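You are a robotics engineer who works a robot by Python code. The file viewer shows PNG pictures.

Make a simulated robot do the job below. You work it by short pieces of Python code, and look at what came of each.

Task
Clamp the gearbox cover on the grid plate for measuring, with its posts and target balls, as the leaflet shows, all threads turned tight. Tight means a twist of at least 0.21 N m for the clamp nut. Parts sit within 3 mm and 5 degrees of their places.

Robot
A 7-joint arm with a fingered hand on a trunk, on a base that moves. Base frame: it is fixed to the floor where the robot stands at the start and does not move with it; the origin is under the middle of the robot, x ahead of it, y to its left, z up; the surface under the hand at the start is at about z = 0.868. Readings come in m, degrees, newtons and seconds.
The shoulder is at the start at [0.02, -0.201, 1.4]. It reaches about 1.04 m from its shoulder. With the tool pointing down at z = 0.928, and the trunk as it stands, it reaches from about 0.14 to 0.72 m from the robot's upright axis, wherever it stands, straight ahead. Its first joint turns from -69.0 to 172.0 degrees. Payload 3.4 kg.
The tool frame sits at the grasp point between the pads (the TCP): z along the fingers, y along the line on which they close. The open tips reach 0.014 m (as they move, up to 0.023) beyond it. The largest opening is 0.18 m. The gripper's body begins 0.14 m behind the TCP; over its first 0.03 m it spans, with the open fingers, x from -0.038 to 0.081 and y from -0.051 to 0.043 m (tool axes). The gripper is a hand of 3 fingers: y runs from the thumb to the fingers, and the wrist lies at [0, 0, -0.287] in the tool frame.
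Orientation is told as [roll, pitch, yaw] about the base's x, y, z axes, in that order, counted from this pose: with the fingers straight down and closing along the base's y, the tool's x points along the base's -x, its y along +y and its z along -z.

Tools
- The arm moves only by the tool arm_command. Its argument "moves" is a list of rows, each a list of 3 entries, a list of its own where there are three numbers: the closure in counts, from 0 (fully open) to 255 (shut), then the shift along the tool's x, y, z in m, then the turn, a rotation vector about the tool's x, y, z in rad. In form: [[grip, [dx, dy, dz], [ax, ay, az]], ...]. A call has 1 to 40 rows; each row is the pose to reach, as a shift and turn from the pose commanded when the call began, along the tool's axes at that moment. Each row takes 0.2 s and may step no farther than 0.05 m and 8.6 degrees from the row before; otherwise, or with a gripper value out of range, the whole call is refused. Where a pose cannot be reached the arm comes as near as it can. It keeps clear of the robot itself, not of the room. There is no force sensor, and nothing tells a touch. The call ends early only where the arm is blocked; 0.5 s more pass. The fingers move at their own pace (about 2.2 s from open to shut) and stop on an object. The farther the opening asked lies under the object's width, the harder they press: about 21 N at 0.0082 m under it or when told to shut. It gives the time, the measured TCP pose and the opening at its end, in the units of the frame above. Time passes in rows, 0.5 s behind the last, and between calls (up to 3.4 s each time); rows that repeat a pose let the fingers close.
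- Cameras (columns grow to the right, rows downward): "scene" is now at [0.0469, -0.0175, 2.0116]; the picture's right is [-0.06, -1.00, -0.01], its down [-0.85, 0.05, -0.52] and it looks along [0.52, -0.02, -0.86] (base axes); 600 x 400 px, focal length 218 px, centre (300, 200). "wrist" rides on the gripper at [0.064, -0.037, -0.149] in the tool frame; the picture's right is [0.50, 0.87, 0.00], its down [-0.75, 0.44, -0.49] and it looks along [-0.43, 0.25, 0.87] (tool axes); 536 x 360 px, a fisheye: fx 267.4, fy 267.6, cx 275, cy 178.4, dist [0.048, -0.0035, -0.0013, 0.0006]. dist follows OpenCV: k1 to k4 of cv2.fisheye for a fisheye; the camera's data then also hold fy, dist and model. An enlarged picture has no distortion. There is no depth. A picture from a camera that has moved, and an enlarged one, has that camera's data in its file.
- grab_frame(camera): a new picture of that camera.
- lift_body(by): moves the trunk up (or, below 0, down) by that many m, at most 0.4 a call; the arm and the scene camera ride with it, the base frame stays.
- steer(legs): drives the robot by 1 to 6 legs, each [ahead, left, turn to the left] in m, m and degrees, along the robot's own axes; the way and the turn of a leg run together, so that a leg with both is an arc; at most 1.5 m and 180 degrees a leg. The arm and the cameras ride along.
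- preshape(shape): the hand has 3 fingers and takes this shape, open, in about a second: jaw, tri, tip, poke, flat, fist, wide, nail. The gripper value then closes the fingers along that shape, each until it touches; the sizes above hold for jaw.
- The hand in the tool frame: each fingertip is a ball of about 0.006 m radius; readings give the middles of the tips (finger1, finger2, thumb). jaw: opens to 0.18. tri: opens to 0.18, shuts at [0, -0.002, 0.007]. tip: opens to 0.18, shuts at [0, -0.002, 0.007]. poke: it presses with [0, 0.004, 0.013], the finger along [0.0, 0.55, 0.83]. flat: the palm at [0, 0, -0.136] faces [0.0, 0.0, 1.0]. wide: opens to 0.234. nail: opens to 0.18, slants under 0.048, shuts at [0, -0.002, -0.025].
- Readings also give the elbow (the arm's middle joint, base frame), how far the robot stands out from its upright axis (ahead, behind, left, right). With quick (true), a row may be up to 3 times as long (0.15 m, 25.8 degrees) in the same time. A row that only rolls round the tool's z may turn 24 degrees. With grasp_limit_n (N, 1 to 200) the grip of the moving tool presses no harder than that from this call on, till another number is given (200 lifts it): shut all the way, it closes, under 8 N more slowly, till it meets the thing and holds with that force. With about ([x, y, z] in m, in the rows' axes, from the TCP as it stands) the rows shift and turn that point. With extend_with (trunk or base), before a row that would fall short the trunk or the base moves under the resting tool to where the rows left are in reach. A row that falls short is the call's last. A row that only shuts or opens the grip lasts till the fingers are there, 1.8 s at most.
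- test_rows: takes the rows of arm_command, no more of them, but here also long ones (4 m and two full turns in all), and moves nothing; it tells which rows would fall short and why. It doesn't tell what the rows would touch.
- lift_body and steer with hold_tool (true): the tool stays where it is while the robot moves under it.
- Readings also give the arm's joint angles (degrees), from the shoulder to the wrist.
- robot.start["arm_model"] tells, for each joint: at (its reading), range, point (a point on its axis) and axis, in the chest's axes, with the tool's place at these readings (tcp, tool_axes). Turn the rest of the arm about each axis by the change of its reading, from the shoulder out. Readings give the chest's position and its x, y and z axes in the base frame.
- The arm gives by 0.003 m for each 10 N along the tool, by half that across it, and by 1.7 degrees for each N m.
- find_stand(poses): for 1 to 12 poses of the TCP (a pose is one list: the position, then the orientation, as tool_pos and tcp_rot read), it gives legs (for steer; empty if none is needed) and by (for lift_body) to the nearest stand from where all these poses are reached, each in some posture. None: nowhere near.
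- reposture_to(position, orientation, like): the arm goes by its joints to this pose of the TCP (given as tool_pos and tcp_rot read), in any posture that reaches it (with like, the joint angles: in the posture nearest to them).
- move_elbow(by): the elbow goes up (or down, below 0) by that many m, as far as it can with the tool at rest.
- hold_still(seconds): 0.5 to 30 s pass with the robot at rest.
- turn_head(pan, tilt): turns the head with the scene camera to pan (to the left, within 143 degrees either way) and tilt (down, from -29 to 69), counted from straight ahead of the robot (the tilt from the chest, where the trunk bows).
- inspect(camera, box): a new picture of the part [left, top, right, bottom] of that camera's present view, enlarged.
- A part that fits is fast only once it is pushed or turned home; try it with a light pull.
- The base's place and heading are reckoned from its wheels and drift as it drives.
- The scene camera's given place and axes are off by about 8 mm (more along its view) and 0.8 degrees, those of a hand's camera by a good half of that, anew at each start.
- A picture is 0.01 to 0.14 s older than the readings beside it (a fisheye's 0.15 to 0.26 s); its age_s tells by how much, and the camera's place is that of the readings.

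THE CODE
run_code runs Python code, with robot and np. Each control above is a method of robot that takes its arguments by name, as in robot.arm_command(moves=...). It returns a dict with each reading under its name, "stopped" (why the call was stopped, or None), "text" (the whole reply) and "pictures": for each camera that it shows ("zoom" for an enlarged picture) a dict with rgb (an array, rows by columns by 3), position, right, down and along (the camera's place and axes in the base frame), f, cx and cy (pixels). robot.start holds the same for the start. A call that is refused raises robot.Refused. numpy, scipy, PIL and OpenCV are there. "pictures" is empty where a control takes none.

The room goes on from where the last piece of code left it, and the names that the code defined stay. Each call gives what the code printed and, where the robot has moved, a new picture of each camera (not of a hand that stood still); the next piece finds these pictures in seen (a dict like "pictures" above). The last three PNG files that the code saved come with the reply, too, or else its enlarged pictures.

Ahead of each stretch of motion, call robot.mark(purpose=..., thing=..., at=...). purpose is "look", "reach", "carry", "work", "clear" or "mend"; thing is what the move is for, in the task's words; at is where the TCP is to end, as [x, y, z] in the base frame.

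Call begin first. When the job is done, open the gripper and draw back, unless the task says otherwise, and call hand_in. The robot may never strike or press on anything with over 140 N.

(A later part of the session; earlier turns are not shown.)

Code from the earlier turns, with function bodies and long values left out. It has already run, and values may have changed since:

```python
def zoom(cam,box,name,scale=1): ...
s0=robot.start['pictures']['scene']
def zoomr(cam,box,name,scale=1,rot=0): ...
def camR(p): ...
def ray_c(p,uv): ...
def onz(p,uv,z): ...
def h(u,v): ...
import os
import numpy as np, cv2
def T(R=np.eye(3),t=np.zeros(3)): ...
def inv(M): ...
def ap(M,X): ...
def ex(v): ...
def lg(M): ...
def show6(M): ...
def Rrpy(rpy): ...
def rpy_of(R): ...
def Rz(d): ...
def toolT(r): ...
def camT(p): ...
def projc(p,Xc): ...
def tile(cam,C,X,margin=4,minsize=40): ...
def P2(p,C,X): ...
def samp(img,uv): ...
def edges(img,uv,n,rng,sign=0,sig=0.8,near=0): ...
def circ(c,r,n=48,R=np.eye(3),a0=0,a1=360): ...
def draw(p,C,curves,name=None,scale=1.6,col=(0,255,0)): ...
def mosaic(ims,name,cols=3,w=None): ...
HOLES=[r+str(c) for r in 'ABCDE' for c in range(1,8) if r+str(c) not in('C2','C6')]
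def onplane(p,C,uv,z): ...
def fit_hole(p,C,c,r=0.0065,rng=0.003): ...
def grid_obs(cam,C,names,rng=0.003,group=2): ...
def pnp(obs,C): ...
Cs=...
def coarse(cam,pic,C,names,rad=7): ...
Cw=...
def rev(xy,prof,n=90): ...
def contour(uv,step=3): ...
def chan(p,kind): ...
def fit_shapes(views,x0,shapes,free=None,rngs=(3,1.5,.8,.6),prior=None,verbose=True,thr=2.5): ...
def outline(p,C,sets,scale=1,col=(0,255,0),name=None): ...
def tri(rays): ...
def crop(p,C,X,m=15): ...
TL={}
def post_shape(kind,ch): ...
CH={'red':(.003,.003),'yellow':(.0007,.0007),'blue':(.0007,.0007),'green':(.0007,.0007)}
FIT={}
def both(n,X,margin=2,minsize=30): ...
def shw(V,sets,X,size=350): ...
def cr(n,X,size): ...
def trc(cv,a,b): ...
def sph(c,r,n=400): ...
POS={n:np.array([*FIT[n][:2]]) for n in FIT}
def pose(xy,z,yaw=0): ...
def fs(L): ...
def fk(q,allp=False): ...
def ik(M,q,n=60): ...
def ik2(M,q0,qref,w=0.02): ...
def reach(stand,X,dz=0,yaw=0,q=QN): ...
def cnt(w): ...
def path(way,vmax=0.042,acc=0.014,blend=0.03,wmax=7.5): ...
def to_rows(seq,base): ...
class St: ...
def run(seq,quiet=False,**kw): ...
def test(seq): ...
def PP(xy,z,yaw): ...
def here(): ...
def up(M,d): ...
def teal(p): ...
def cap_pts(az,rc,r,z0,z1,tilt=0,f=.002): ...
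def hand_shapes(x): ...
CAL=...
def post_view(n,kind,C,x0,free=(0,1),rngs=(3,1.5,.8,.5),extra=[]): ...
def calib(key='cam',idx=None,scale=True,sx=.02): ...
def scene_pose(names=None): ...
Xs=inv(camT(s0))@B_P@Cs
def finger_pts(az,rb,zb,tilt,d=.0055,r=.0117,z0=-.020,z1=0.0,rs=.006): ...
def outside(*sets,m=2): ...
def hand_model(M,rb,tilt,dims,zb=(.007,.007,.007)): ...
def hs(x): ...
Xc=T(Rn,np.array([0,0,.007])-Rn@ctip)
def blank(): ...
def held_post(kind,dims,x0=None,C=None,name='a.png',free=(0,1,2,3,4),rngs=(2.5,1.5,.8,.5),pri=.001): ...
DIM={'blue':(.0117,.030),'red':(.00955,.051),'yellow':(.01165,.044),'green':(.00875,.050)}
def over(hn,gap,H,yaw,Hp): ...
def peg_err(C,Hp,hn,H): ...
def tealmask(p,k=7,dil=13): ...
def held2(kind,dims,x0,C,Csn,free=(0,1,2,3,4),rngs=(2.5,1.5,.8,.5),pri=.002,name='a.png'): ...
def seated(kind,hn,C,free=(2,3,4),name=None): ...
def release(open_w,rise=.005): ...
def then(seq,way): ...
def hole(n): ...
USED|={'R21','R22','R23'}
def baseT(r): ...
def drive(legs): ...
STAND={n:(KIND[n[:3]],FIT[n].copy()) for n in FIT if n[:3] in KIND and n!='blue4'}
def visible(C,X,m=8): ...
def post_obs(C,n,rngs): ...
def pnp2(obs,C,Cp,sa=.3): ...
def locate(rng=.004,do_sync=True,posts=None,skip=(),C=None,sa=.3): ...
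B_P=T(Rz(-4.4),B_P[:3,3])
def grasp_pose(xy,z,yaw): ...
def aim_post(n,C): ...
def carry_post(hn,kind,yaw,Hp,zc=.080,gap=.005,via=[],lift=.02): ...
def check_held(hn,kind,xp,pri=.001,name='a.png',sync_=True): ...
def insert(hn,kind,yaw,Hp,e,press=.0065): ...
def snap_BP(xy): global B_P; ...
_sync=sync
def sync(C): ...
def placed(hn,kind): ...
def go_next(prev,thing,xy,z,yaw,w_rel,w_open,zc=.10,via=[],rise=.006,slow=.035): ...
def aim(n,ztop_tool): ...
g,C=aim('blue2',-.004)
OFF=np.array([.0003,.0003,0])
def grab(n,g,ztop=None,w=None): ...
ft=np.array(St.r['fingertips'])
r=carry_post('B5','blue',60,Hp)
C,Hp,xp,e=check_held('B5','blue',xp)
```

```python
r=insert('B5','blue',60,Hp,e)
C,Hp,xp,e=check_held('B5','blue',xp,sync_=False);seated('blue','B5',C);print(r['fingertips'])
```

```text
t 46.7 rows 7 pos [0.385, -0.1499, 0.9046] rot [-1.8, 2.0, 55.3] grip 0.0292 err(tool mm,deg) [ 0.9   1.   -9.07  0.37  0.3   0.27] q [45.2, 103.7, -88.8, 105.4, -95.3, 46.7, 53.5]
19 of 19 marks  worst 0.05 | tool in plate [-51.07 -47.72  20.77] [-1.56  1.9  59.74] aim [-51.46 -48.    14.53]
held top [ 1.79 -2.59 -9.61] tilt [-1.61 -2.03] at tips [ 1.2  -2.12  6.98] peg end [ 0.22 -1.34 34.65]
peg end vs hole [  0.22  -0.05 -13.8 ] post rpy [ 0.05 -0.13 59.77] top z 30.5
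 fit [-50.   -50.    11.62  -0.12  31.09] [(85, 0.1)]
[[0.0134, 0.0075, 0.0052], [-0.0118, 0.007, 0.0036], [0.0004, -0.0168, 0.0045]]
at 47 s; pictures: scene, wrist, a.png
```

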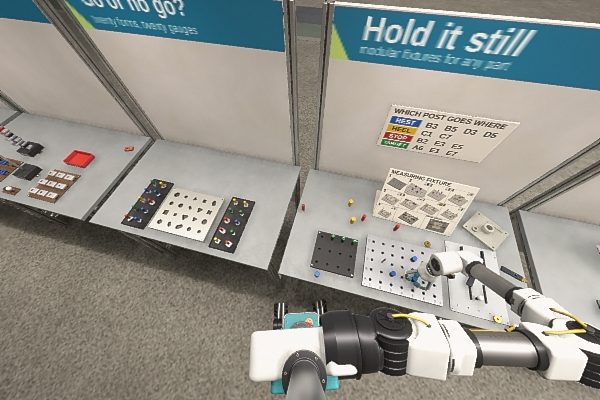

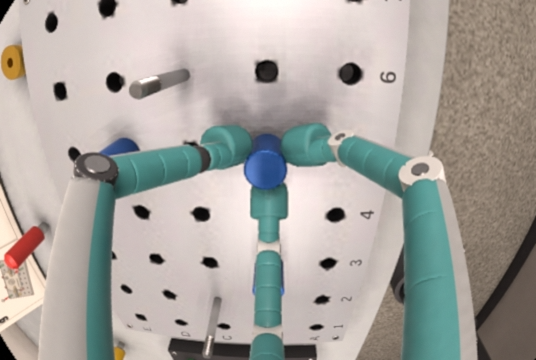

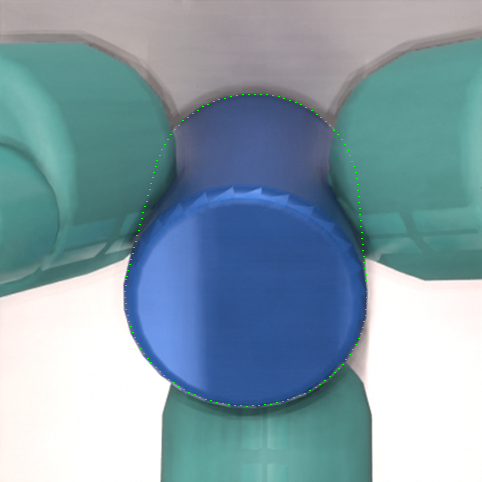

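```python
def scene_check(names,Csn=None,free=(0,1,4),name='a.png'):
    Csn=scene_pose() if Csn is None else Csn;ims=[]
    for n,kind in names:
        rr,H=DIM[kind];x0=np.r_[hole(n)[:2],rr-.0001,0,H];X=rev(x0[:2],[(rr+.004,-.003),(rr+.004,H+.004)],12)
        p=tealmask(crop(tile('scene',Csn,X,minsize=30),Csn,X,30),5,9);sh=post_shape(kind,CH[kind]);print(n,end='')
        x=fit_shapes([(p,Csn)],x0,sh,free=(2,3,4),rngs=(1.5,.8,.5));ims.append(outline(p,Csn,sh(x),scale=250/p['rgb'].shape[1]))
    mosaic(ims,name,cols=5);return Csn
Cs2=scene_check([('B3','blue'),('D5','blue'),('B5','blue')])
```

```text
scene 25 0.11 [-0.48 -2.36  0.62  0.   -0.07 -0.05]
B3 fit [-50.    50.    11.78   0.35  29.27] [(175, 0.04)]
D5 fit [ 50.   -50.    11.44   0.17  30.39] [(177, 0.14)]
B5 fit [-50.   -50.    11.35   0.07  30.19] [(65, 0.05)]
at 47 s; pictures: a.png
```

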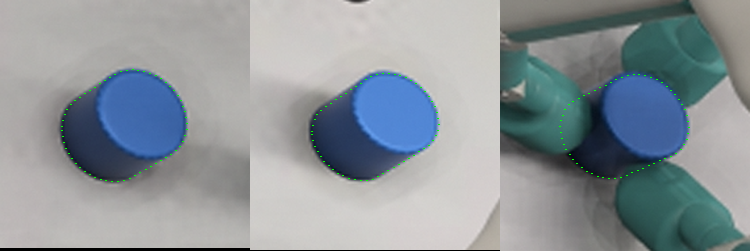

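```python
placed('B5','blue')
r=go_next('rest post','rest post',POS['blue3'],.0205,48,.042,.042)
g,C=aim('blue3',-.003)
```

```text
t 52.8 rows 19 pos [0.3271, 0.3097, 0.9044] rot [0.1, 0.4, 43.8] grip 0.0425 err(tool mm,deg) [ 1.58 -0.15 -3.92 -0.1   0.4  -0.2 ] q [48.8, 44.1, -80.4, 125.0, -125.0, 90.5, 138.3]
7 of 7 marks ['R00', 'R01', 'R10', 'R11', 'R02', 'R12', 'blue3'] worst 0.13 | tool in plate [-142.8   408.5    19.23] [ 0.07  0.3  48.05] aim was off by [ 0.52  1.62 -1.27]
 fit [-143.59  406.74   11.7    -7.26   22.63] [(165, 0.1)]
post in tool [ 1.85 -0.58 -3.39]
held top [ 1.98 -0.55 -3.75] tilt [0. 0.] at tips [ 1.98 -0.55  7.  ] peg end [ 1.98 -0.55 40.55]
at 53 s; pictures: scene, wrist, a.png
```

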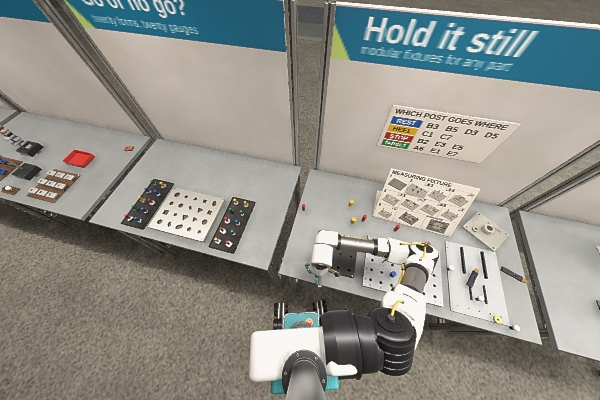

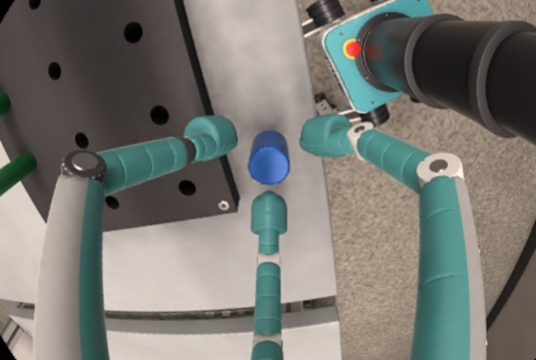

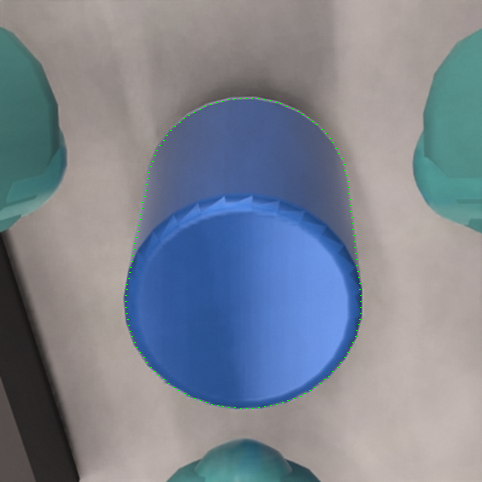

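```python
def holding(kind):
    ft=np.array(St.r['fingertips']);rr=np.hypot(ft[:,0],ft[:,1]).mean();print('tip radius',round(rr*1e3,1),'z',ft[:,2].mean().round(4))
    return abs(rr-(DIM[kind][0]+.0033))<.0022
OFF=np.array([.0003,-.0002,0])
Hp,xp=grab('blue3',g)
assert holding('blue') and abs(xp[3:]).max()<.1
snap_BP(hole('D3')[:2])
r=carry_post('D3','blue',55,Hp)
C,Hp,xp,e=check_held('D3','blue',xp);os.remove('b.png')
```

```text
t 55.1 rows 2 pos [0.325, 0.3083, 0.9024] rot [0.1, 0.2, 43.6] grip 0.0204 err(tool mm,deg) [ 2.39  0.63 -1.92 -0.1   0.2   0.  ] q [48.7, 44.5, -80.5, 125.4, -125.2, 90.4, 138.4]
held top [ 1.47  0.28 -5.04] tilt [ 0.9  -1.25] at tips [1.21 0.09 7.  ] peg end [ 0.5  -0.42 39.25]
tip radius 15.2 z 0.0067
t 59.3 rows 18 pos [0.4941, -0.0613, 0.9286] rot [0.6, 1.2, 50.6] grip 0.0215 err(tool mm,deg) [ 3.6  -0.11 -2.4   0.3  -0.05  0.01] q [45.9, 88.3, -72.3, 99.0, -95.9, 65.5, 64.9]
14 of 15 marks  worst 0.05 | tool in plate [51.73 50.92 44.29] [ 0.75  1.19 55.03] aim was off by [ 0.78 -0.07  0.07]
held top [ 0.58 -0.14 -5.01] tilt [0.67 0.11] at tips [ 0.61 -0.28  7.  ] peg end [ 0.67 -0.66 39.29]
peg end vs hole [ 0.99 -0.38  5.02] post rpy [ 0.08  1.31 55.03] top z 49.31
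at 59 s; pictures: scene, wrist, a.png
```

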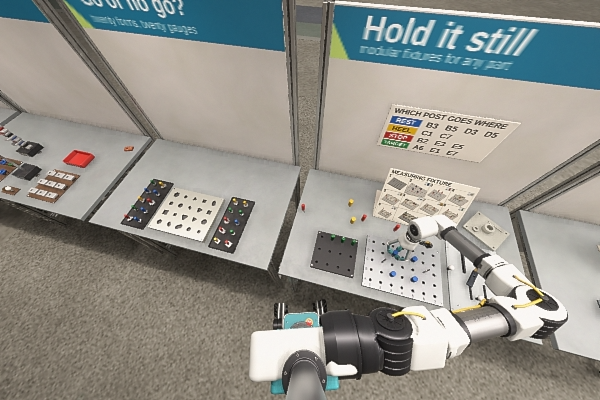

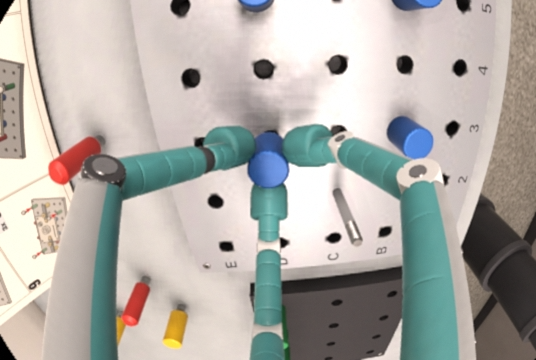

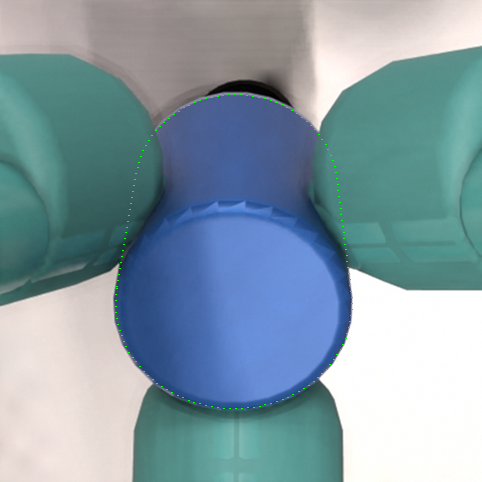

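```python
r=insert('D3','blue',55,Hp,e)
C,Hp,xp,e=check_held('D3','blue',xp,sync_=False);seated('blue','D3',C)
Cs2=scene_check([('D3','blue'),('B5','blue')],name='b.png')
# leaflet: a plane and its outline, from the first two views
for a,b in[]: pass
```

```text
t 61.3 rows 8 pos [0.492, -0.0608, 0.9071] rot [0.4, 0.0, 50.5] grip 0.0222 err(tool mm,deg) [ 3.33  0.79 -6.97  0.27  0.11  0.1 ] q [44.0, 87.7, -73.4, 97.6, -96.2, 61.4, 64.5]
14 of 14 marks  worst 0.07 | tool in plate [50.25 51.03 24.32] [ 0.4   0.   54.92] aim [50.18 50.6  18.29]
held top [ 1.07 -0.45 -5.84] tilt [ 0.25 -0.31] at tips [ 1.  -0.5  7. ] peg end [ 0.83 -0.64 38.46]
peg end vs hole [  0.08   0.14 -14.15] post rpy [ 0.15 -0.31 54.92] top z 30.15
 fit [50.   50.   11.82  0.54 30.01] [(87, 0.03)]
scene 27 0.14 [-2.54 -1.56 -0.57  0.04 -0.04 -0.07]
D3 fit [50.   50.   11.59  0.29 29.82] [(57, 0.06)]
B5 fit [-50.   -50.    11.64   0.91  30.56] [(186, 0.06)]
at 61 s; pictures: scene, wrist, a.png, b.png
```

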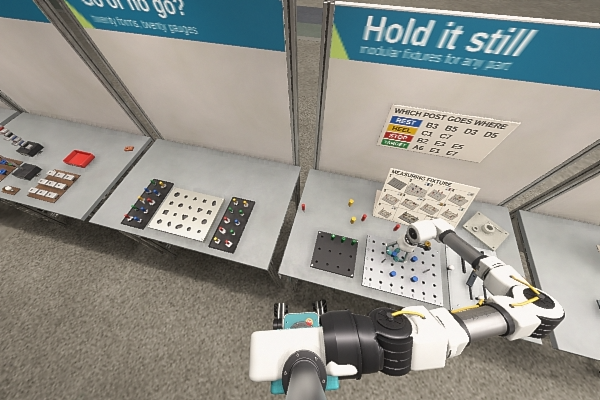

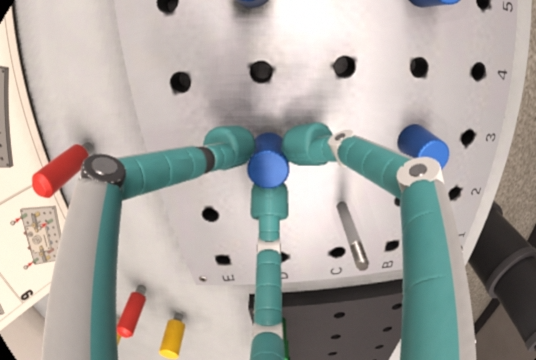

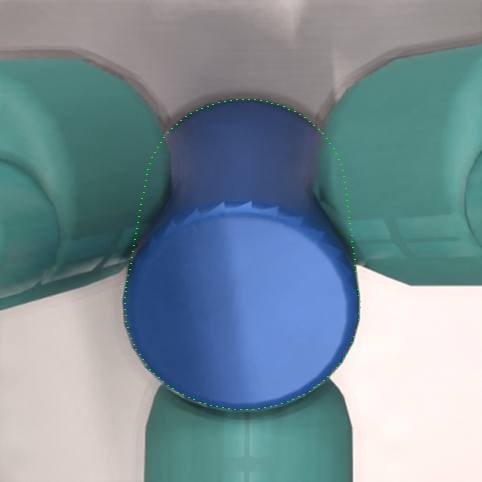

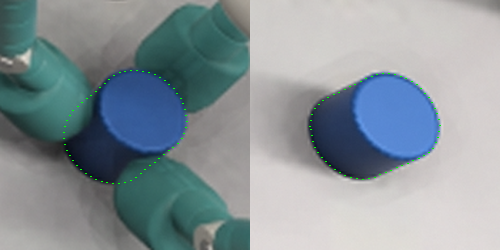

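```python
pic=robot.grab_frame(camera='scene')['pictures']['scene']
for a,b in[((195+443/4.8,215+(108-400)/4.8),(391.3,168.2)),((195+822/4.8,215+(125-400)/4.8),(481,190.5))]: print('leaflet top',*tri([(s0,Cs,a),(pic,Cs2,b)]))
placed('D3','blue')
r=go_next('rest post','stop post',POS['red1'],.036,75,.040,.038,zc=.085)
g,C=aim('red1',-.008)
```

```text
leaflet top [0.407  0.1572 0.2486] [0.56, 0.56]
leaflet top [ 0.3705 -0.253   0.2568] [4.18, 4.18]
t 65.2 rows 10 pos [0.6445, -0.0813, 0.9201] rot [0.2, 0.0, 70.6] grip 0.0385 err(tool mm,deg) [ 2.17  1.45 -2.27 -0.2  -0.    0.  ] q [53.8, 70.3, -68.9, 67.5, -96.0, 73.4, 29.1]
16 of 16 marks  worst 0.21 | tool in plate [203.15  41.9   36.15] [ 0.28 -0.05 74.91] aim was off by [-0.11  0.65  0.15]
 fit [203.06  40.78   9.55  -6.93  44.13] [(166, 0.12)]
post in tool [ 1.1  -0.17 -7.99]
held top [  2.44  -1.32 -11.24] tilt [0. 0.] at tips [ 2.44 -1.32  7.  ] peg end [ 2.44 -1.32 54.26]
at 65 s; pictures: scene, wrist, a.png
```

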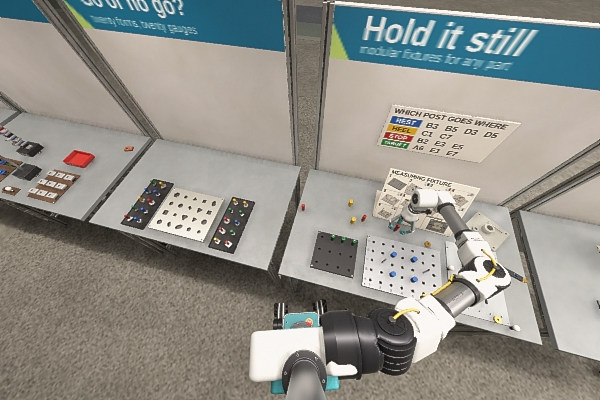

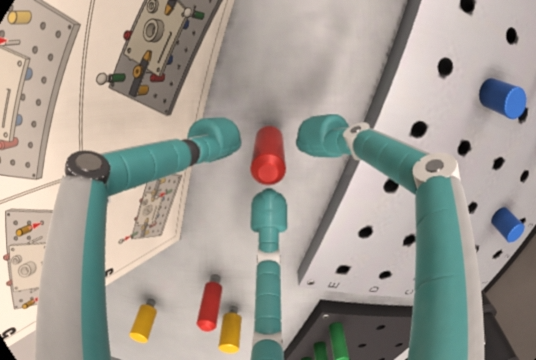

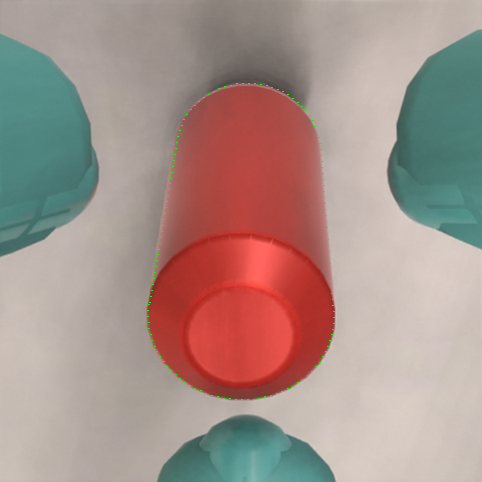

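```python
x0=FIT['red1'];p=tealmask(tile('wrist',C,rev(x0[:2],[(.013,-.012),(.013,.048)],12)))
def redsh(x): return [(rev(x[:2],[(x[2],x[3]),(x[2],x[4]-x[6]),(x[2]-x[5],x[4])],60),'red')]
V=[(p,C),(TL['red1','scene'],Cs),(TL['red1','wrist'],Cw)]
x=fit_shapes(V,np.r_[x0,.0038,.0038],redsh,rngs=(1.5,.8,.5))
# radius of the flat top and height of the chamfer's foot from the near view
outline(p,C,redsh(x)+[circ([x[0],x[1],x[4]],x[2]-x[5],60),circ([x[0],x[1],x[4]-x[6]],x[2],60)],scale=1.3,name='a.png')
xr=x
x=fit_shapes(V[:1],xr,redsh,free=[2,3,6],rngs=(.8,.5))
```

```text
fit [203.38  40.91   9.58  -6.91  44.65   3.49   3.47] [(188, 0.24), (154, 0.07), (256, 0.02)]
 fit [203.38  40.91   9.9   -6.56  44.65   3.49   3.83] [(190, 0.02)]
at 65 s; pictures: a.png
```

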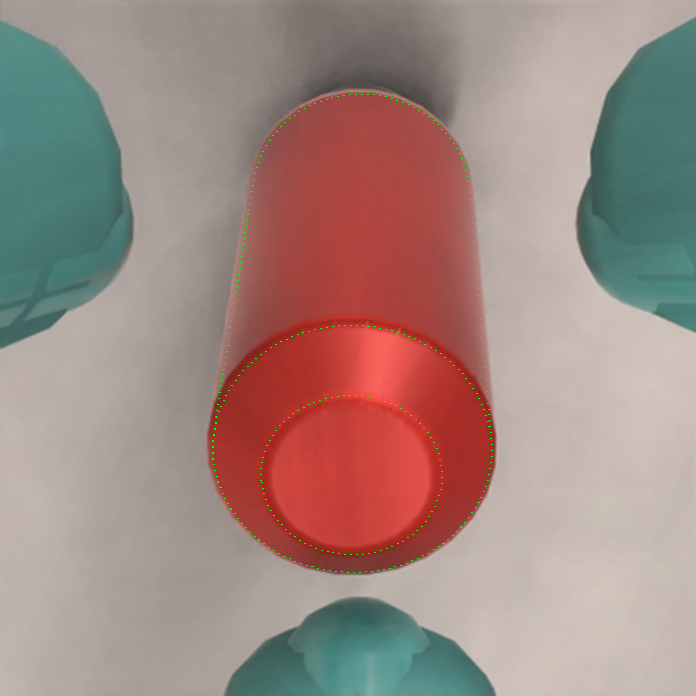

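```python
DIM['red']=(.0099,.0513);CH['red']=(.0038,.0038)
for n in('red1','red2','red_far'): STAND[n]=('red',np.r_[STAND[n][1][:2],.0097,-.0068,.0447])
g0=ap(Xc@inv(C),[.20338,.04091,.0447]);print(g0*1e3)
Hq,xq=held_post('red',DIM['red'],[*g0,0,0],free=(0,1,2),pri=.004,name=None)
Hp,xp=grab('red1',g0)
assert holding('red') and abs(xp[3:]).max()<.1
snap_BP(hole('E5')[:2])
r=carry_post('E5','red',80,Hp,zc=.03,lift=.015)
C,Hp,xp,e=check_held('E5','red',xp);os.remove('b.png')
```

```text
[ 0.8925 -0.4391 -8.557 ]
held top [ 0.91 -0.57 -8.48] tilt [0. 0.] at tips [ 0.91 -0.57  7.  ] peg end [ 0.91 -0.57 57.32]
t 67.5 rows 2 pos [0.6445, -0.0809, 0.9195] rot [0.2, 0.0, 70.6] grip 0.0217 err(tool mm,deg) [ 1.2   1.83 -1.67 -0.2  -0.    0.  ] q [53.9, 70.3, -68.9, 67.5, -96.0, 73.4, 29.1]
held top [ 0.87 -0.48 -9.62] tilt [ 1.34 -0.09] at tips [ 0.85 -0.87  7.  ] peg end [ 0.78 -2.02 56.16]
tip radius 13.0 z 0.0054
t 69.7 rows 9 pos [0.5344, -0.1637, 0.9456] rot [1.6, 0.3, 75.4] grip 0.0221 err(tool mm,deg) [ 2.36  2.08 -2.46 -0.26  0.21  0.21] q [45.7, 89.4, -70.5, 81.8, -86.8, 66.8, 20.0]
24 of 24 marks  worst 0.09 | tool in plate [ 99.94 -47.93  63.5 ] [ 1.62  0.23 79.83] aim was off by [0.48 1.11 2.31]
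held top [ 0.58 -1.05 -9.6 ] tilt [0.76 0.54] at tips [ 0.74 -1.27  7.  ] peg end [ 1.2  -1.92 56.19]
peg end vs hole [0.01 0.61 7.28] post rpy [ 0.86  0.77 79.84] top z 73.07
at 70 s; pictures: scene, wrist, a.png
```

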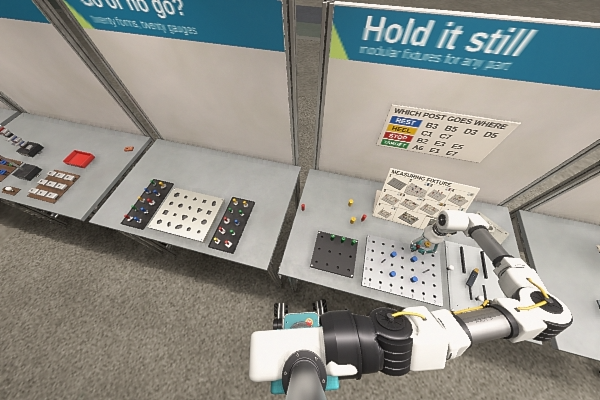

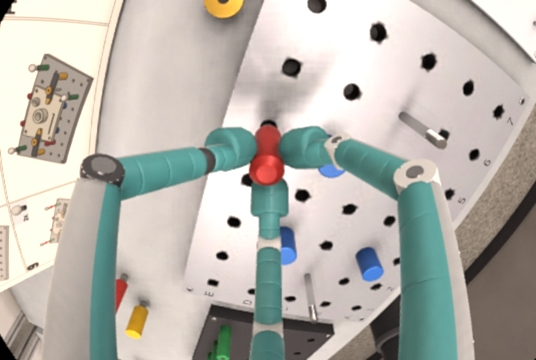

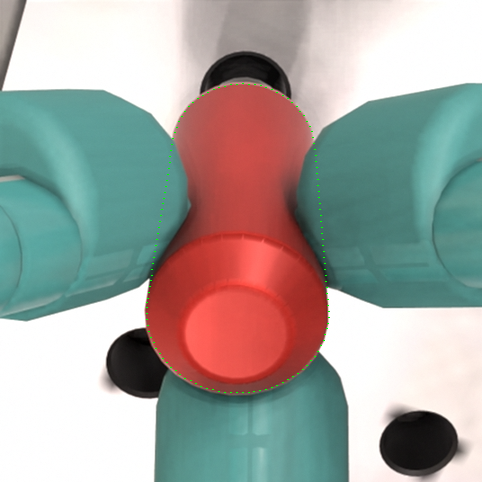

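```python
r=insert('E5','red',80,Hp,e,press=.0055)
C,Hp,xp,e=check_held('E5','red',xp,sync_=False);seated('red','E5',C)
```

```text
t 71.6 rows 8 pos [0.5339, -0.164, 0.9249] rot [0.8, -0.7, 75.3] grip 0.0225 err(tool mm,deg) [ 1.32  1.79 -9.08 -0.04 -0.17  0.29] q [43.7, 88.6, -71.8, 80.2, -85.3, 62.5, 18.5]
21 of 21 marks  worst 0.04 | tool in plate [ 99.13 -49.02  40.85] [ 0.79 -0.72 79.75] aim [ 98.96 -49.14  36.22]
held top [  0.37  -1.1  -10.18] tilt [0.7  1.07] at tips [ 0.69 -1.31  7.  ] peg end [ 1.6  -1.9  55.61]
peg end vs hole [  0.09  -0.11 -14.8 ] post rpy [ 0.09  0.35 79.76] top z 51.0
 fit [100.   -50.    10.22   0.62  51.1 ] [(61, 0.04)]
at 72 s; pictures: scene, wrist, a.png
```

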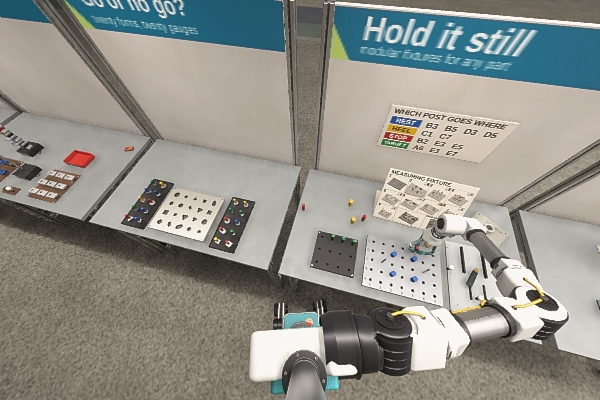

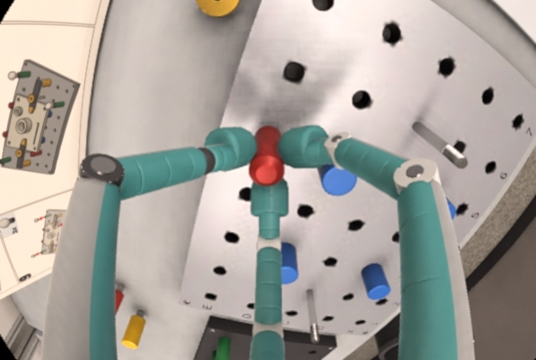

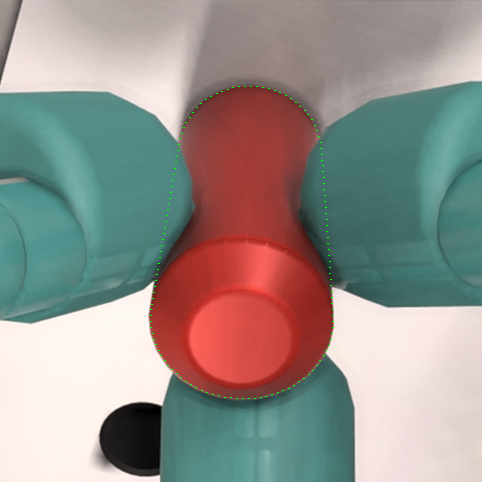

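```python
placed('E5','red')
r=go_next('stop post','stop post',POS['red2'],.036,62,.036,.038,zc=.095)
g,C=aim('red2',-.008)
```

```text
t 76.7 rows 14 pos [0.6754, 0.0954, 0.9182] rot [0.1, 0.0, 57.8] grip 0.0399 err(tool mm,deg) [ 1.81  0.49 -0.51 -0.1   0.   -0.2 ] q [59.2, 54.8, -69.5, 70.5, -104.9, 79.4, 60.0]
10 of 10 marks  worst 0.26 | tool in plate [220.68 220.77  34.73] [ 0.18  0.03 62.06] aim was off by [ 0.96  0.67 -1.27]
 fit [219.63 219.84   9.7   -6.8   44.7 ] [(189, 0.13)]
post in tool [ 1.32  0.53 -9.96]
held top [ 1.26  0.29 -9.84] tilt [0. 0.] at tips [1.26 0.29 7.  ] peg end [ 1.26  0.29 55.96]
at 77 s; pictures: scene, wrist, a.png
```

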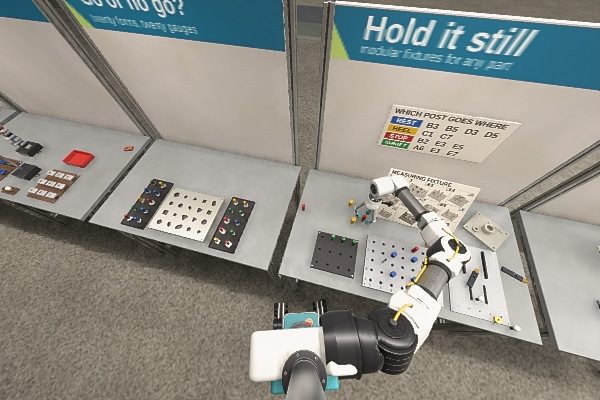

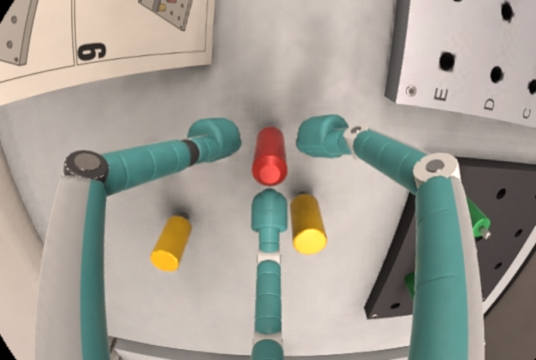

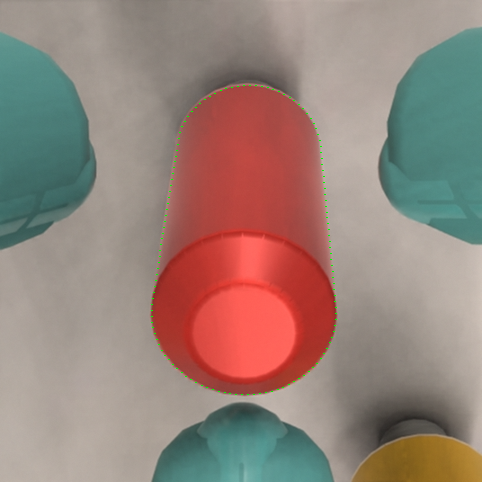

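```python
OFF=np.array([.0005,-.0005,0])
Hp,xp=grab('red2',g)
assert holding('red') and abs(xp[3:]).max()<.1
snap_BP(hole('E3')[:2])
r=carry_post('E3','red',78,Hp,zc=.03,lift=.015)
C,Hp,xp,e=check_held('E3','red',xp);os.remove('b.png')
```

```text
t 78.4 rows 2 pos [0.6745, 0.0957, 0.9185] rot [0.0, 0.0, 57.8] grip 0.0195 err(tool mm,deg) [ 1.28  0.62 -0.81  0.    0.   -0.2 ] q [59.2, 55.0, -69.5, 70.9, -104.8, 79.4, 60.2]
held top [-0.41  1.45 -9.88] tilt [2.88 0.59] at tips [-0.23  0.6   6.98] peg end [ 0.27 -1.85 55.84]
tip radius 13.4 z 0.0061
t 81.2 rows 11 pos [0.5414, -0.0652, 0.9437] rot [3.2, -0.7, 73.6] grip 0.0195 err(tool mm,deg) [ 2.53  3.19 -0.88 -0.32 -0.11 -0.02] q [48.5, 83.2, -68.9, 88.9, -92.2, 71.8, 35.0]
20 of 20 marks  worst 0.07 | tool in plate [100.    51.04  60.52] [ 3.16 -0.73 77.97] aim was off by [-0.87  1.53 -0.34]
held top [-0.45  1.5  -9.84] tilt [3.12 0.55] at tips [-0.29  0.58  6.97] peg end [ 0.18 -2.09 55.86]
peg end vs hole [-0.87  1.76  4.63] post rpy [ 0.04 -0.18 77.98] top z 70.43
at 81 s; pictures: scene, wrist, a.png
```

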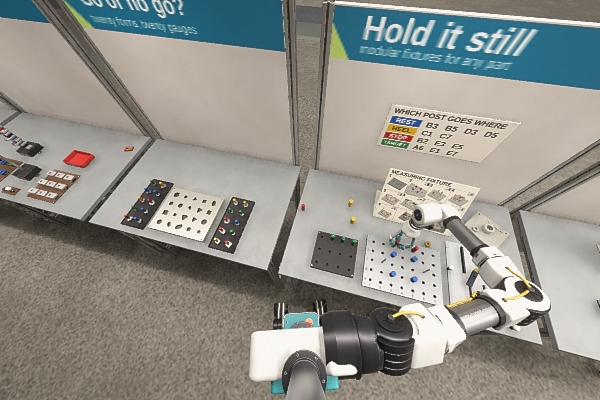

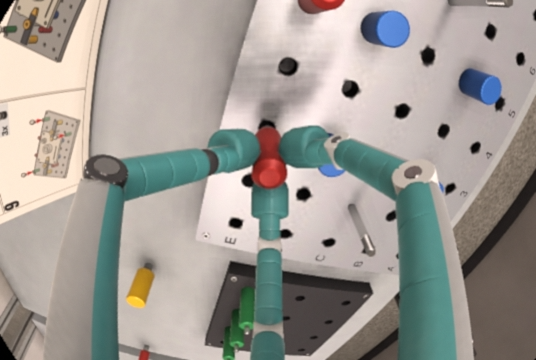

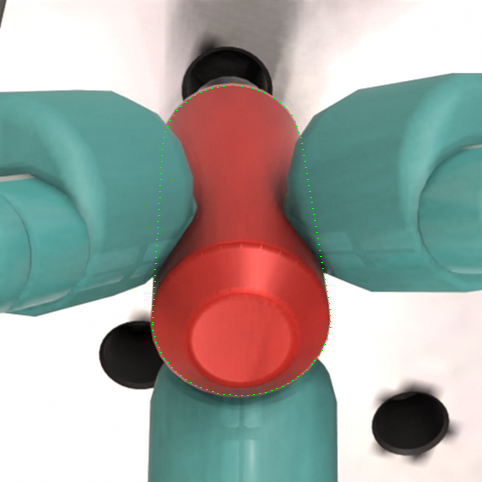

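```python
r=insert('E3','red',78,Hp,e,press=.006)
C,Hp,xp,e=check_held('E3','red',xp,sync_=False);seated('red','E3',C)
```

```text
t 83.0 rows 7 pos [0.5434, -0.0657, 0.9252] rot [3.1, -0.7, 73.4] grip 0.019 err(tool mm,deg) [ 1.02  2.67 -7.51  0.03 -0.16  0.18] q [47.0, 81.9, -69.6, 86.8, -92.5, 69.6, 34.2]
17 of 17 marks  worst 0.06 | tool in plate [101.81  49.76  41.  ] [ 3.19 -0.76 77.96] aim [100.87  49.45  35.39]
held top [ -0.91   1.37 -10.  ] tilt [2.24 1.51] at tips [-0.46  0.71  6.98] peg end [ 0.82 -1.2  55.73]
peg end vs hole [ -0.06   0.08 -14.71] post rpy [ 0.95  0.75 78.01] top z 51.07
 fit [100.    50.    11.15   3.65  51.01] [(52, 0.07)]
at 83 s; pictures: scene, wrist, a.png
```

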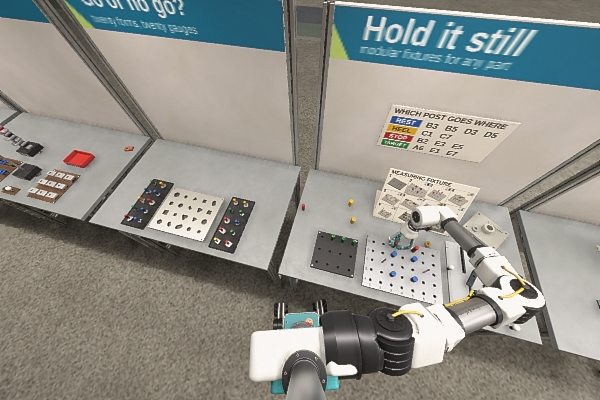

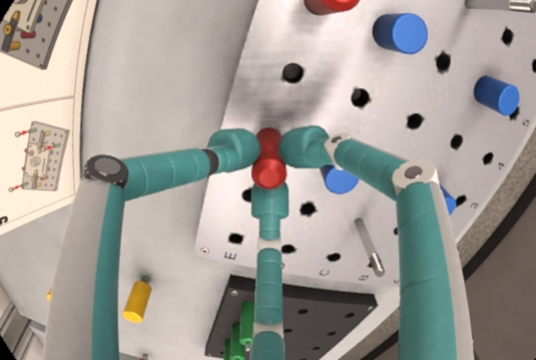

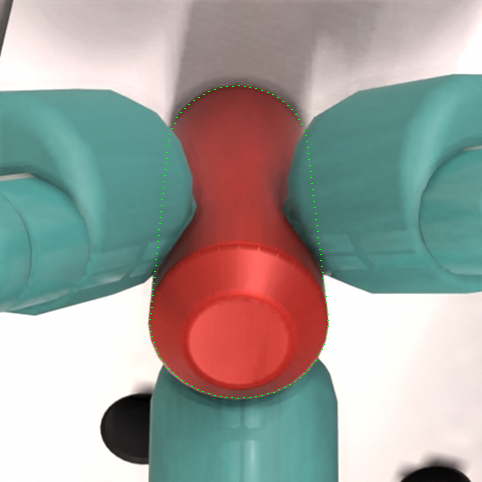

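```python
placed('E3','red')
t=test(path([here(),(PP(hole('E3'),.095,70),200,None),(PP(POS['red_far'],.095,62),200,None),(PP(POS['red_far'],.033,62),200,None)]))
assert 'every row' in t['text']
r=go_next('stop post','stop post',POS['red_far'],.036,62,.036,.040,zc=.095)
g,C=aim('red_far',-.008)
Cs2=scene_check([('E3','red'),('E5','red'),('B5','blue'),('D3','blue')],name='b.png')
```

```text
19 rows: every row is in reach
fingertips at the last pose, as now bent (base frame): [[0.672, 0.434, 0.91], [0.684, 0.454, 0.91], [0.695, 0.432, 0.91]]
t 88.5 rows 19 pos [0.681, 0.4396, 0.9179] rot [0.3, 0.2, 57.3] grip 0.0405 err(tool mm,deg) [ 4.    1.04 -1.92 -0.3   0.2   0.3 ] q [67.6, 14.4, -73.5, 48.0, -113.0, 83.2, 78.2]
only 1 landmarks
held top [-0.19 -1.5  -8.03] tilt [0. 0.] at tips [-0.19 -1.5   7.  ] peg end [-0.19 -1.5  57.77]
scene 16 0.07 [-2.66  0.52  0.12  0.05 -0.04 -0.09]
E3 fit [100.    50.     9.54   0.76  52.31] [(178, 0.1)]
E5 fit [100.   -50.     9.6    0.7   52.13] [(189, 0.06)]
B5 fit [-50.   -50.    11.64   0.94  30.61] [(186, 0.06)]
D3 fit [50.   50.   11.69  0.6  29.94] [(170, 0.06)]
at 88 s; pictures: scene, wrist, a.png, b.png
```

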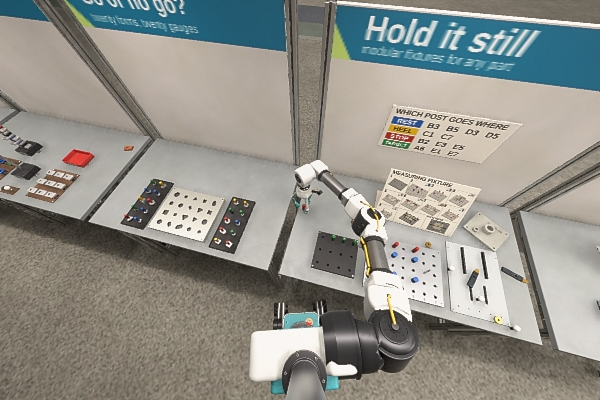

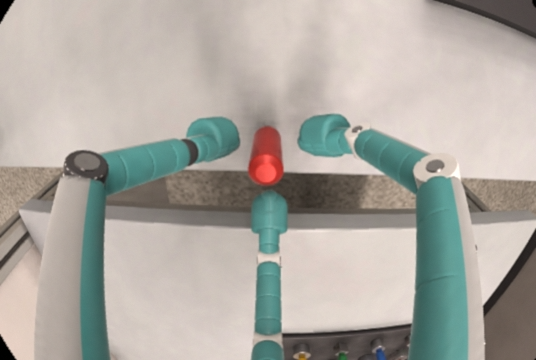

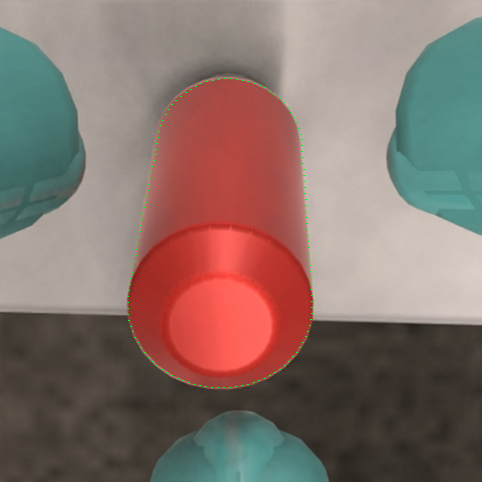

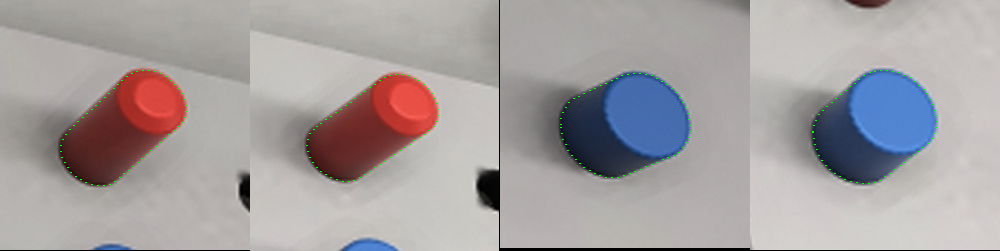

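```python
OFF=np.array([.0003,-.0002,0])
Hp,xp=grab('red_far',g)
assert holding('red') and abs(xp[3:]).max()<.1
snap_BP(hole('B2')[:2])
r=carry_post('B2','red',44,Hp,zc=.075,lift=.015)
C,Hp,xp,e=check_held('B2','red',xp);os.remove('b.png')
```

```text
t 90.1 rows 2 pos [0.6832, 0.44, 0.9166] rot [0.3, 0.2, 57.3] grip 0.0182 err(tool mm,deg) [ 2.98  0.7  -0.62 -0.3   0.2   0.3 ] q [67.7, 14.3, -73.5, 47.5, -113.0, 83.1, 77.8]
held top [ -1.37   0.09 -10.69] tilt [0.57 1.25] at tips [-0.99 -0.08  6.99] peg end [ 0.06 -0.56 55.09]
tip radius 13.4 z 0.0065
t 95.3 rows 21 pos [0.3972, -0.0015, 0.9443] rot [0.5, -1.1, 39.6] grip 0.0178 err(tool mm,deg) [-0.27  1.07 -2.37  0.07  0.15 -0.  ] q [43.8, 96.7, -75.7, 120.6, -102.7, 59.5, 92.0]
15 of 15 marks  worst 0.09 | tool in plate [-50.36 101.56  60.33] [ 0.53 -1.12 43.99] aim was off by [0.47 2.34 0.24]
held top [ -1.76  -0.9  -10.56] tilt [0.41 0.39] at tips [-1.64 -1.02  7.  ] peg end [-1.31 -1.37 55.24]
peg end vs hole [1.95 2.6  5.12] post rpy [ 0.12 -0.72 43.99] top z 70.91
at 95 s; pictures: scene, wrist, a.png
```

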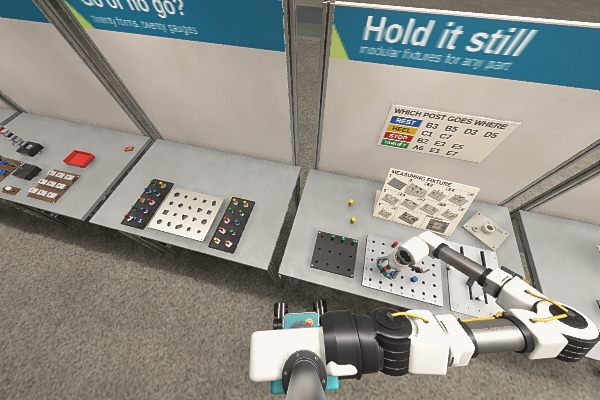

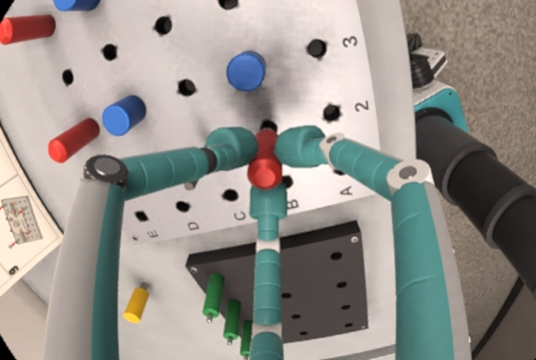

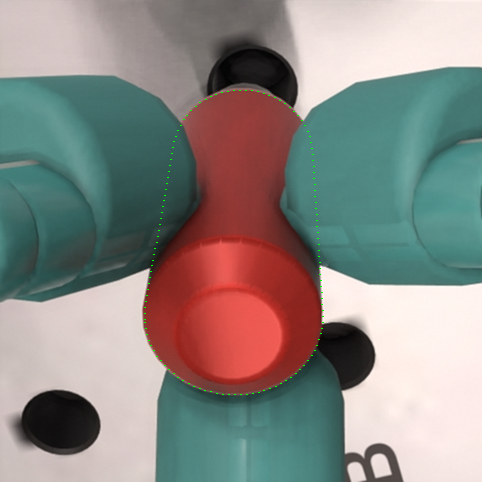

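```python
def to_mouth(hn,kind,yaw,Hp,gap=.003): return run([(over(hn,gap,DIM[kind][1],yaw,Hp),255)])
r=to_mouth('B2','red',44,Hp)
C,Hp,xp,e=check_held('B2','red',xp)
assert np.hypot(*e[:2])<.002
r=insert('B2','red',44,Hp,e,press=.006)
C,Hp,xp,e=check_held('B2','red',xp,sync_=False)
```

```text
t 95.9 rows 1 pos [0.3941, -0.0043, 0.9407] rot [0.4, -0.4, 39.6] grip 0.0178 err(tool mm,deg) [ 1.43  1.27 -0.88  0.01 -0.01 -0.  ] q [43.7, 96.4, -75.7, 120.4, -103.0, 60.1, 92.3]
14 of 14 marks  worst 0.11 | tool in plate [-51.71 100.33  58.58] [ 0.5  -0.76 44.  ] aim was off by [0.18 0.81 0.35]
held top [ -1.85  -0.93 -10.22] tilt [0.34 0.36] at tips [-1.74 -1.03  7.  ] peg end [-1.44 -1.32 55.58]
peg end vs hole [0.44 1.24 3.02] post rpy [ 0.16 -0.4  44.  ] top z 68.82
t 97.9 rows 7 pos [0.3933, -0.0054, 0.9229] rot [0.3, -0.6, 39.5] grip 0.0183 err(tool mm,deg) [ 1.92  1.4  -6.59  0.04 -0.24  0.1 ] q [42.3, 94.9, -76.8, 118.8, -104.7, 57.8, 92.6]
15 of 15 marks  worst 0.1 | tool in plate [-52.59  99.27  39.53] [ 0.32 -0.56 44.  ] aim [-51.98  99.47  35.08]
held top [ -2.8   -1.02 -10.98] tilt [0.48 0.89] at tips [-2.52 -1.17  7.  ] peg end [-1.77 -1.58 54.81]
peg end vs hole [ -0.05  -0.03 -15.27] post rpy [-0.16  0.33 44.  ] top z 50.53
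at 98 s; pictures: scene, wrist, a.png
```

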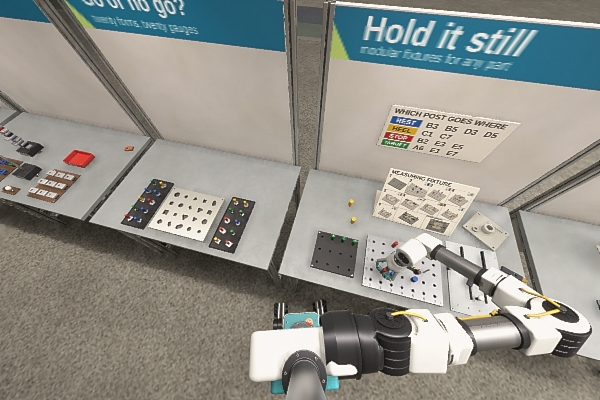

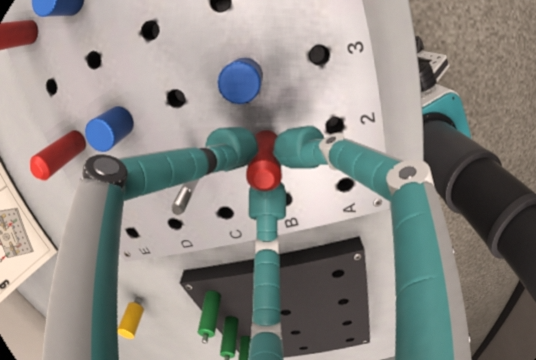

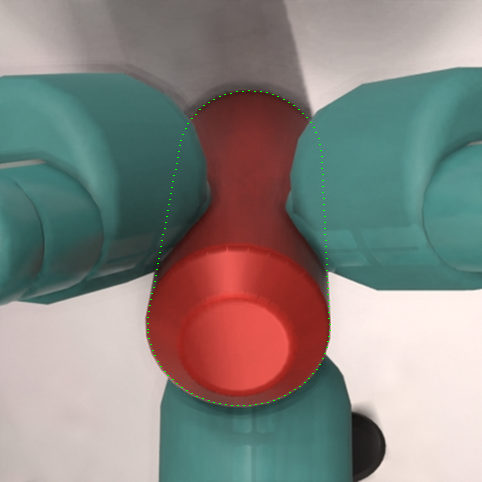

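```python
placed('B2','red')
for n,xy,z,yw in[('cover',POS['cover'],.02,153),('C4',[.01,0],.065,11),('C4',[.01,0],.065,20)]: print(n,*reach((0.06,-0.12,13.5),ap(B_P,[*xy,z]),yaw=yw,q=np.radians([30,55,-40,90,-120,85,-90 if n=='cover' else 120])))
G=PP([-.04,.09],.135,75)
robot.mark(purpose='clear',thing='stop post',at=G[:3,3].tolist())
s=release(.035,.006)
r=run(then(s,[(up(s[-1][0],.045),cnt(.035),.02,.02),(G,cnt(.07),None)]))
C=locate()
Cs2=scene_pose()
ims=[]
for n in['B3','B5','D3','D5','B2','E3','E5']:
    kind,x0=STAND[n];X=rev(x0[:2],[(x0[2]+.004,-.004),(x0[2]+.004,x0[4]+.004)],12)
    V=[(tealmask(crop(tile('scene',Cs2,X,minsize=30),Cs2,X,30),5,9),Cs2)]
    if visible(C,X): V.append((tealmask(tile('wrist',C,X)),C))
    print(n,end='');x=fit_shapes(V,x0,post_shape(kind,CH[kind]),rngs=(1.5,.8,.5))
blank()
```

```text
cover [  44.   55.  -34.   46. -118.   84.  -69.] 0.0 [ 0.38 -0.57  1.24]
C4 [  66.   40.  -86.  112. -112.   86.  165.] 0.0 [ 0.46 -0.46  1.27]
C4 [  66.   40.  -86.  112. -112.   86.  156.] 0.0 [ 0.46 -0.46  1.27]
t 101.4 rows 11 pos [0.4045, -0.0173, 1.0186] rot [0.0, -0.1, 70.3] grip 0.0701 err(tool mm,deg) [ 2.44  1.68 -2.36  0.   -0.1   0.3 ] q [50.1, 102.2, -70.9, 122.8, -94.7, 68.8, 56.3]
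12 of 12 marks  worst 0.07 | tool in plate [-41.07  89.15 134.88] [ 0.06 -0.1  74.46] aim was off by [-1.07 -0.85 -0.12]
scene 21 0.07 [-1.02 -1.5  -0.03  0.02 -0.01 -0.08]
B3 fit [-50.09  50.2   11.87   0.96  29.56] [(170, 0.08), (150, 0.06)]
B5 fit [ -16.52  -95.9    12.79 -109.79  -77.31] [(186, 0.05)]
D3 fit [49.81 50.   11.87  0.94 30.28] [(58, 0.07), (163, 0.03)]
D5 fit [ 49.85 -50.03  11.55   0.    29.85] [(1, 0.0)]
B2 fit [-50.12  99.83   9.79   0.62  51.67] [(177, 0.07), (172, 0.07)]
E3 fit [99.98 50.    9.85  0.98 52.16] [(180, 0.21), (201, 0.03)]
E5 fit [124.87 -73.92  10.84 -53.5   -1.42] [(16, 0.11)]
at 101 s; pictures: scene, wrist, a.png
```

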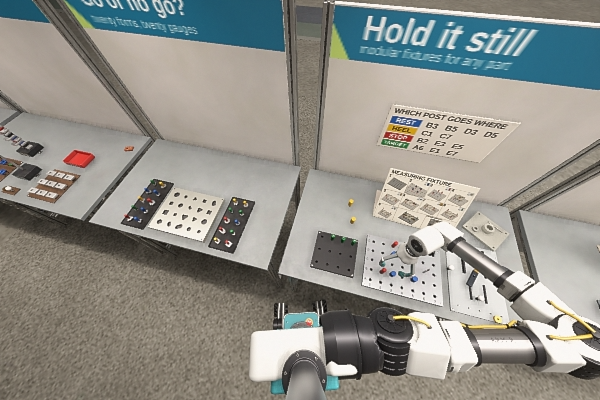

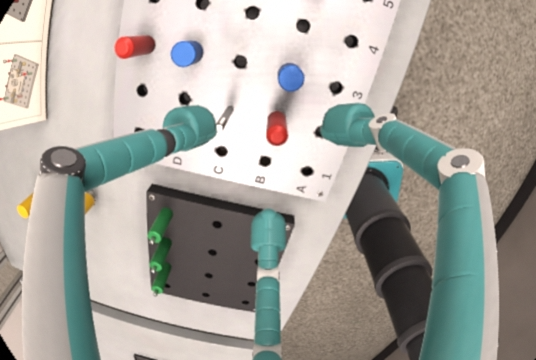

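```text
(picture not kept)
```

```python
robot.mark(purpose='reach',thing='gearbox cover',at=PP(POS['cover'],.02,0)[:3,3].tolist())
def drive(legs):
    global B_P
    r0=St.r;r=robot.steer(legs=legs);St.r=r
    St.cmd=baseT(r)@inv(baseT(r0))@St.cmd;St.cal0=len(CAL)
    print(r['stopped'],r['time'],r['robot x, y, heading'],r['tool_pos'],r['tcp_rot'],show6(inv(St.cmd)@toolT(r)));return r
r=drive([[-0.078,-0.448,0]])
pic=robot.grab_frame(camera='scene');print(pic['text'][:300]);pic=pic['pictures']['scene']
Ct,b=coarse('scene',pic,inv(B_P)@camT(pic)@Xs,[n for n in HOLES if n not in USED]);print(b)
blank()
```

```text
None 105.0 [0.0632, -0.1233, 13.6] [0.4364, -0.4745, 1.0191] [0.1, -0.1, 70.3] [ 3.47  1.44 -2.86 -0.1  -0.1   0.4 ]
taken
(np.float64(1234.934129806012), array([ 0.002, -0.006,  0.   ]))
at 105 s; pictures: scene, wrist, a.png
```

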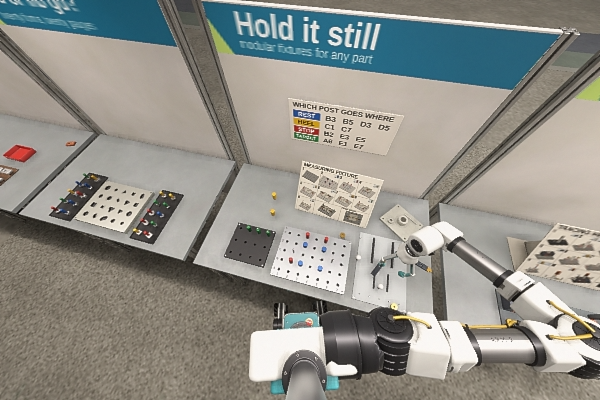

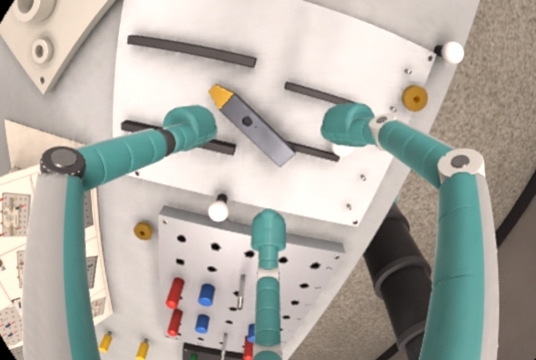

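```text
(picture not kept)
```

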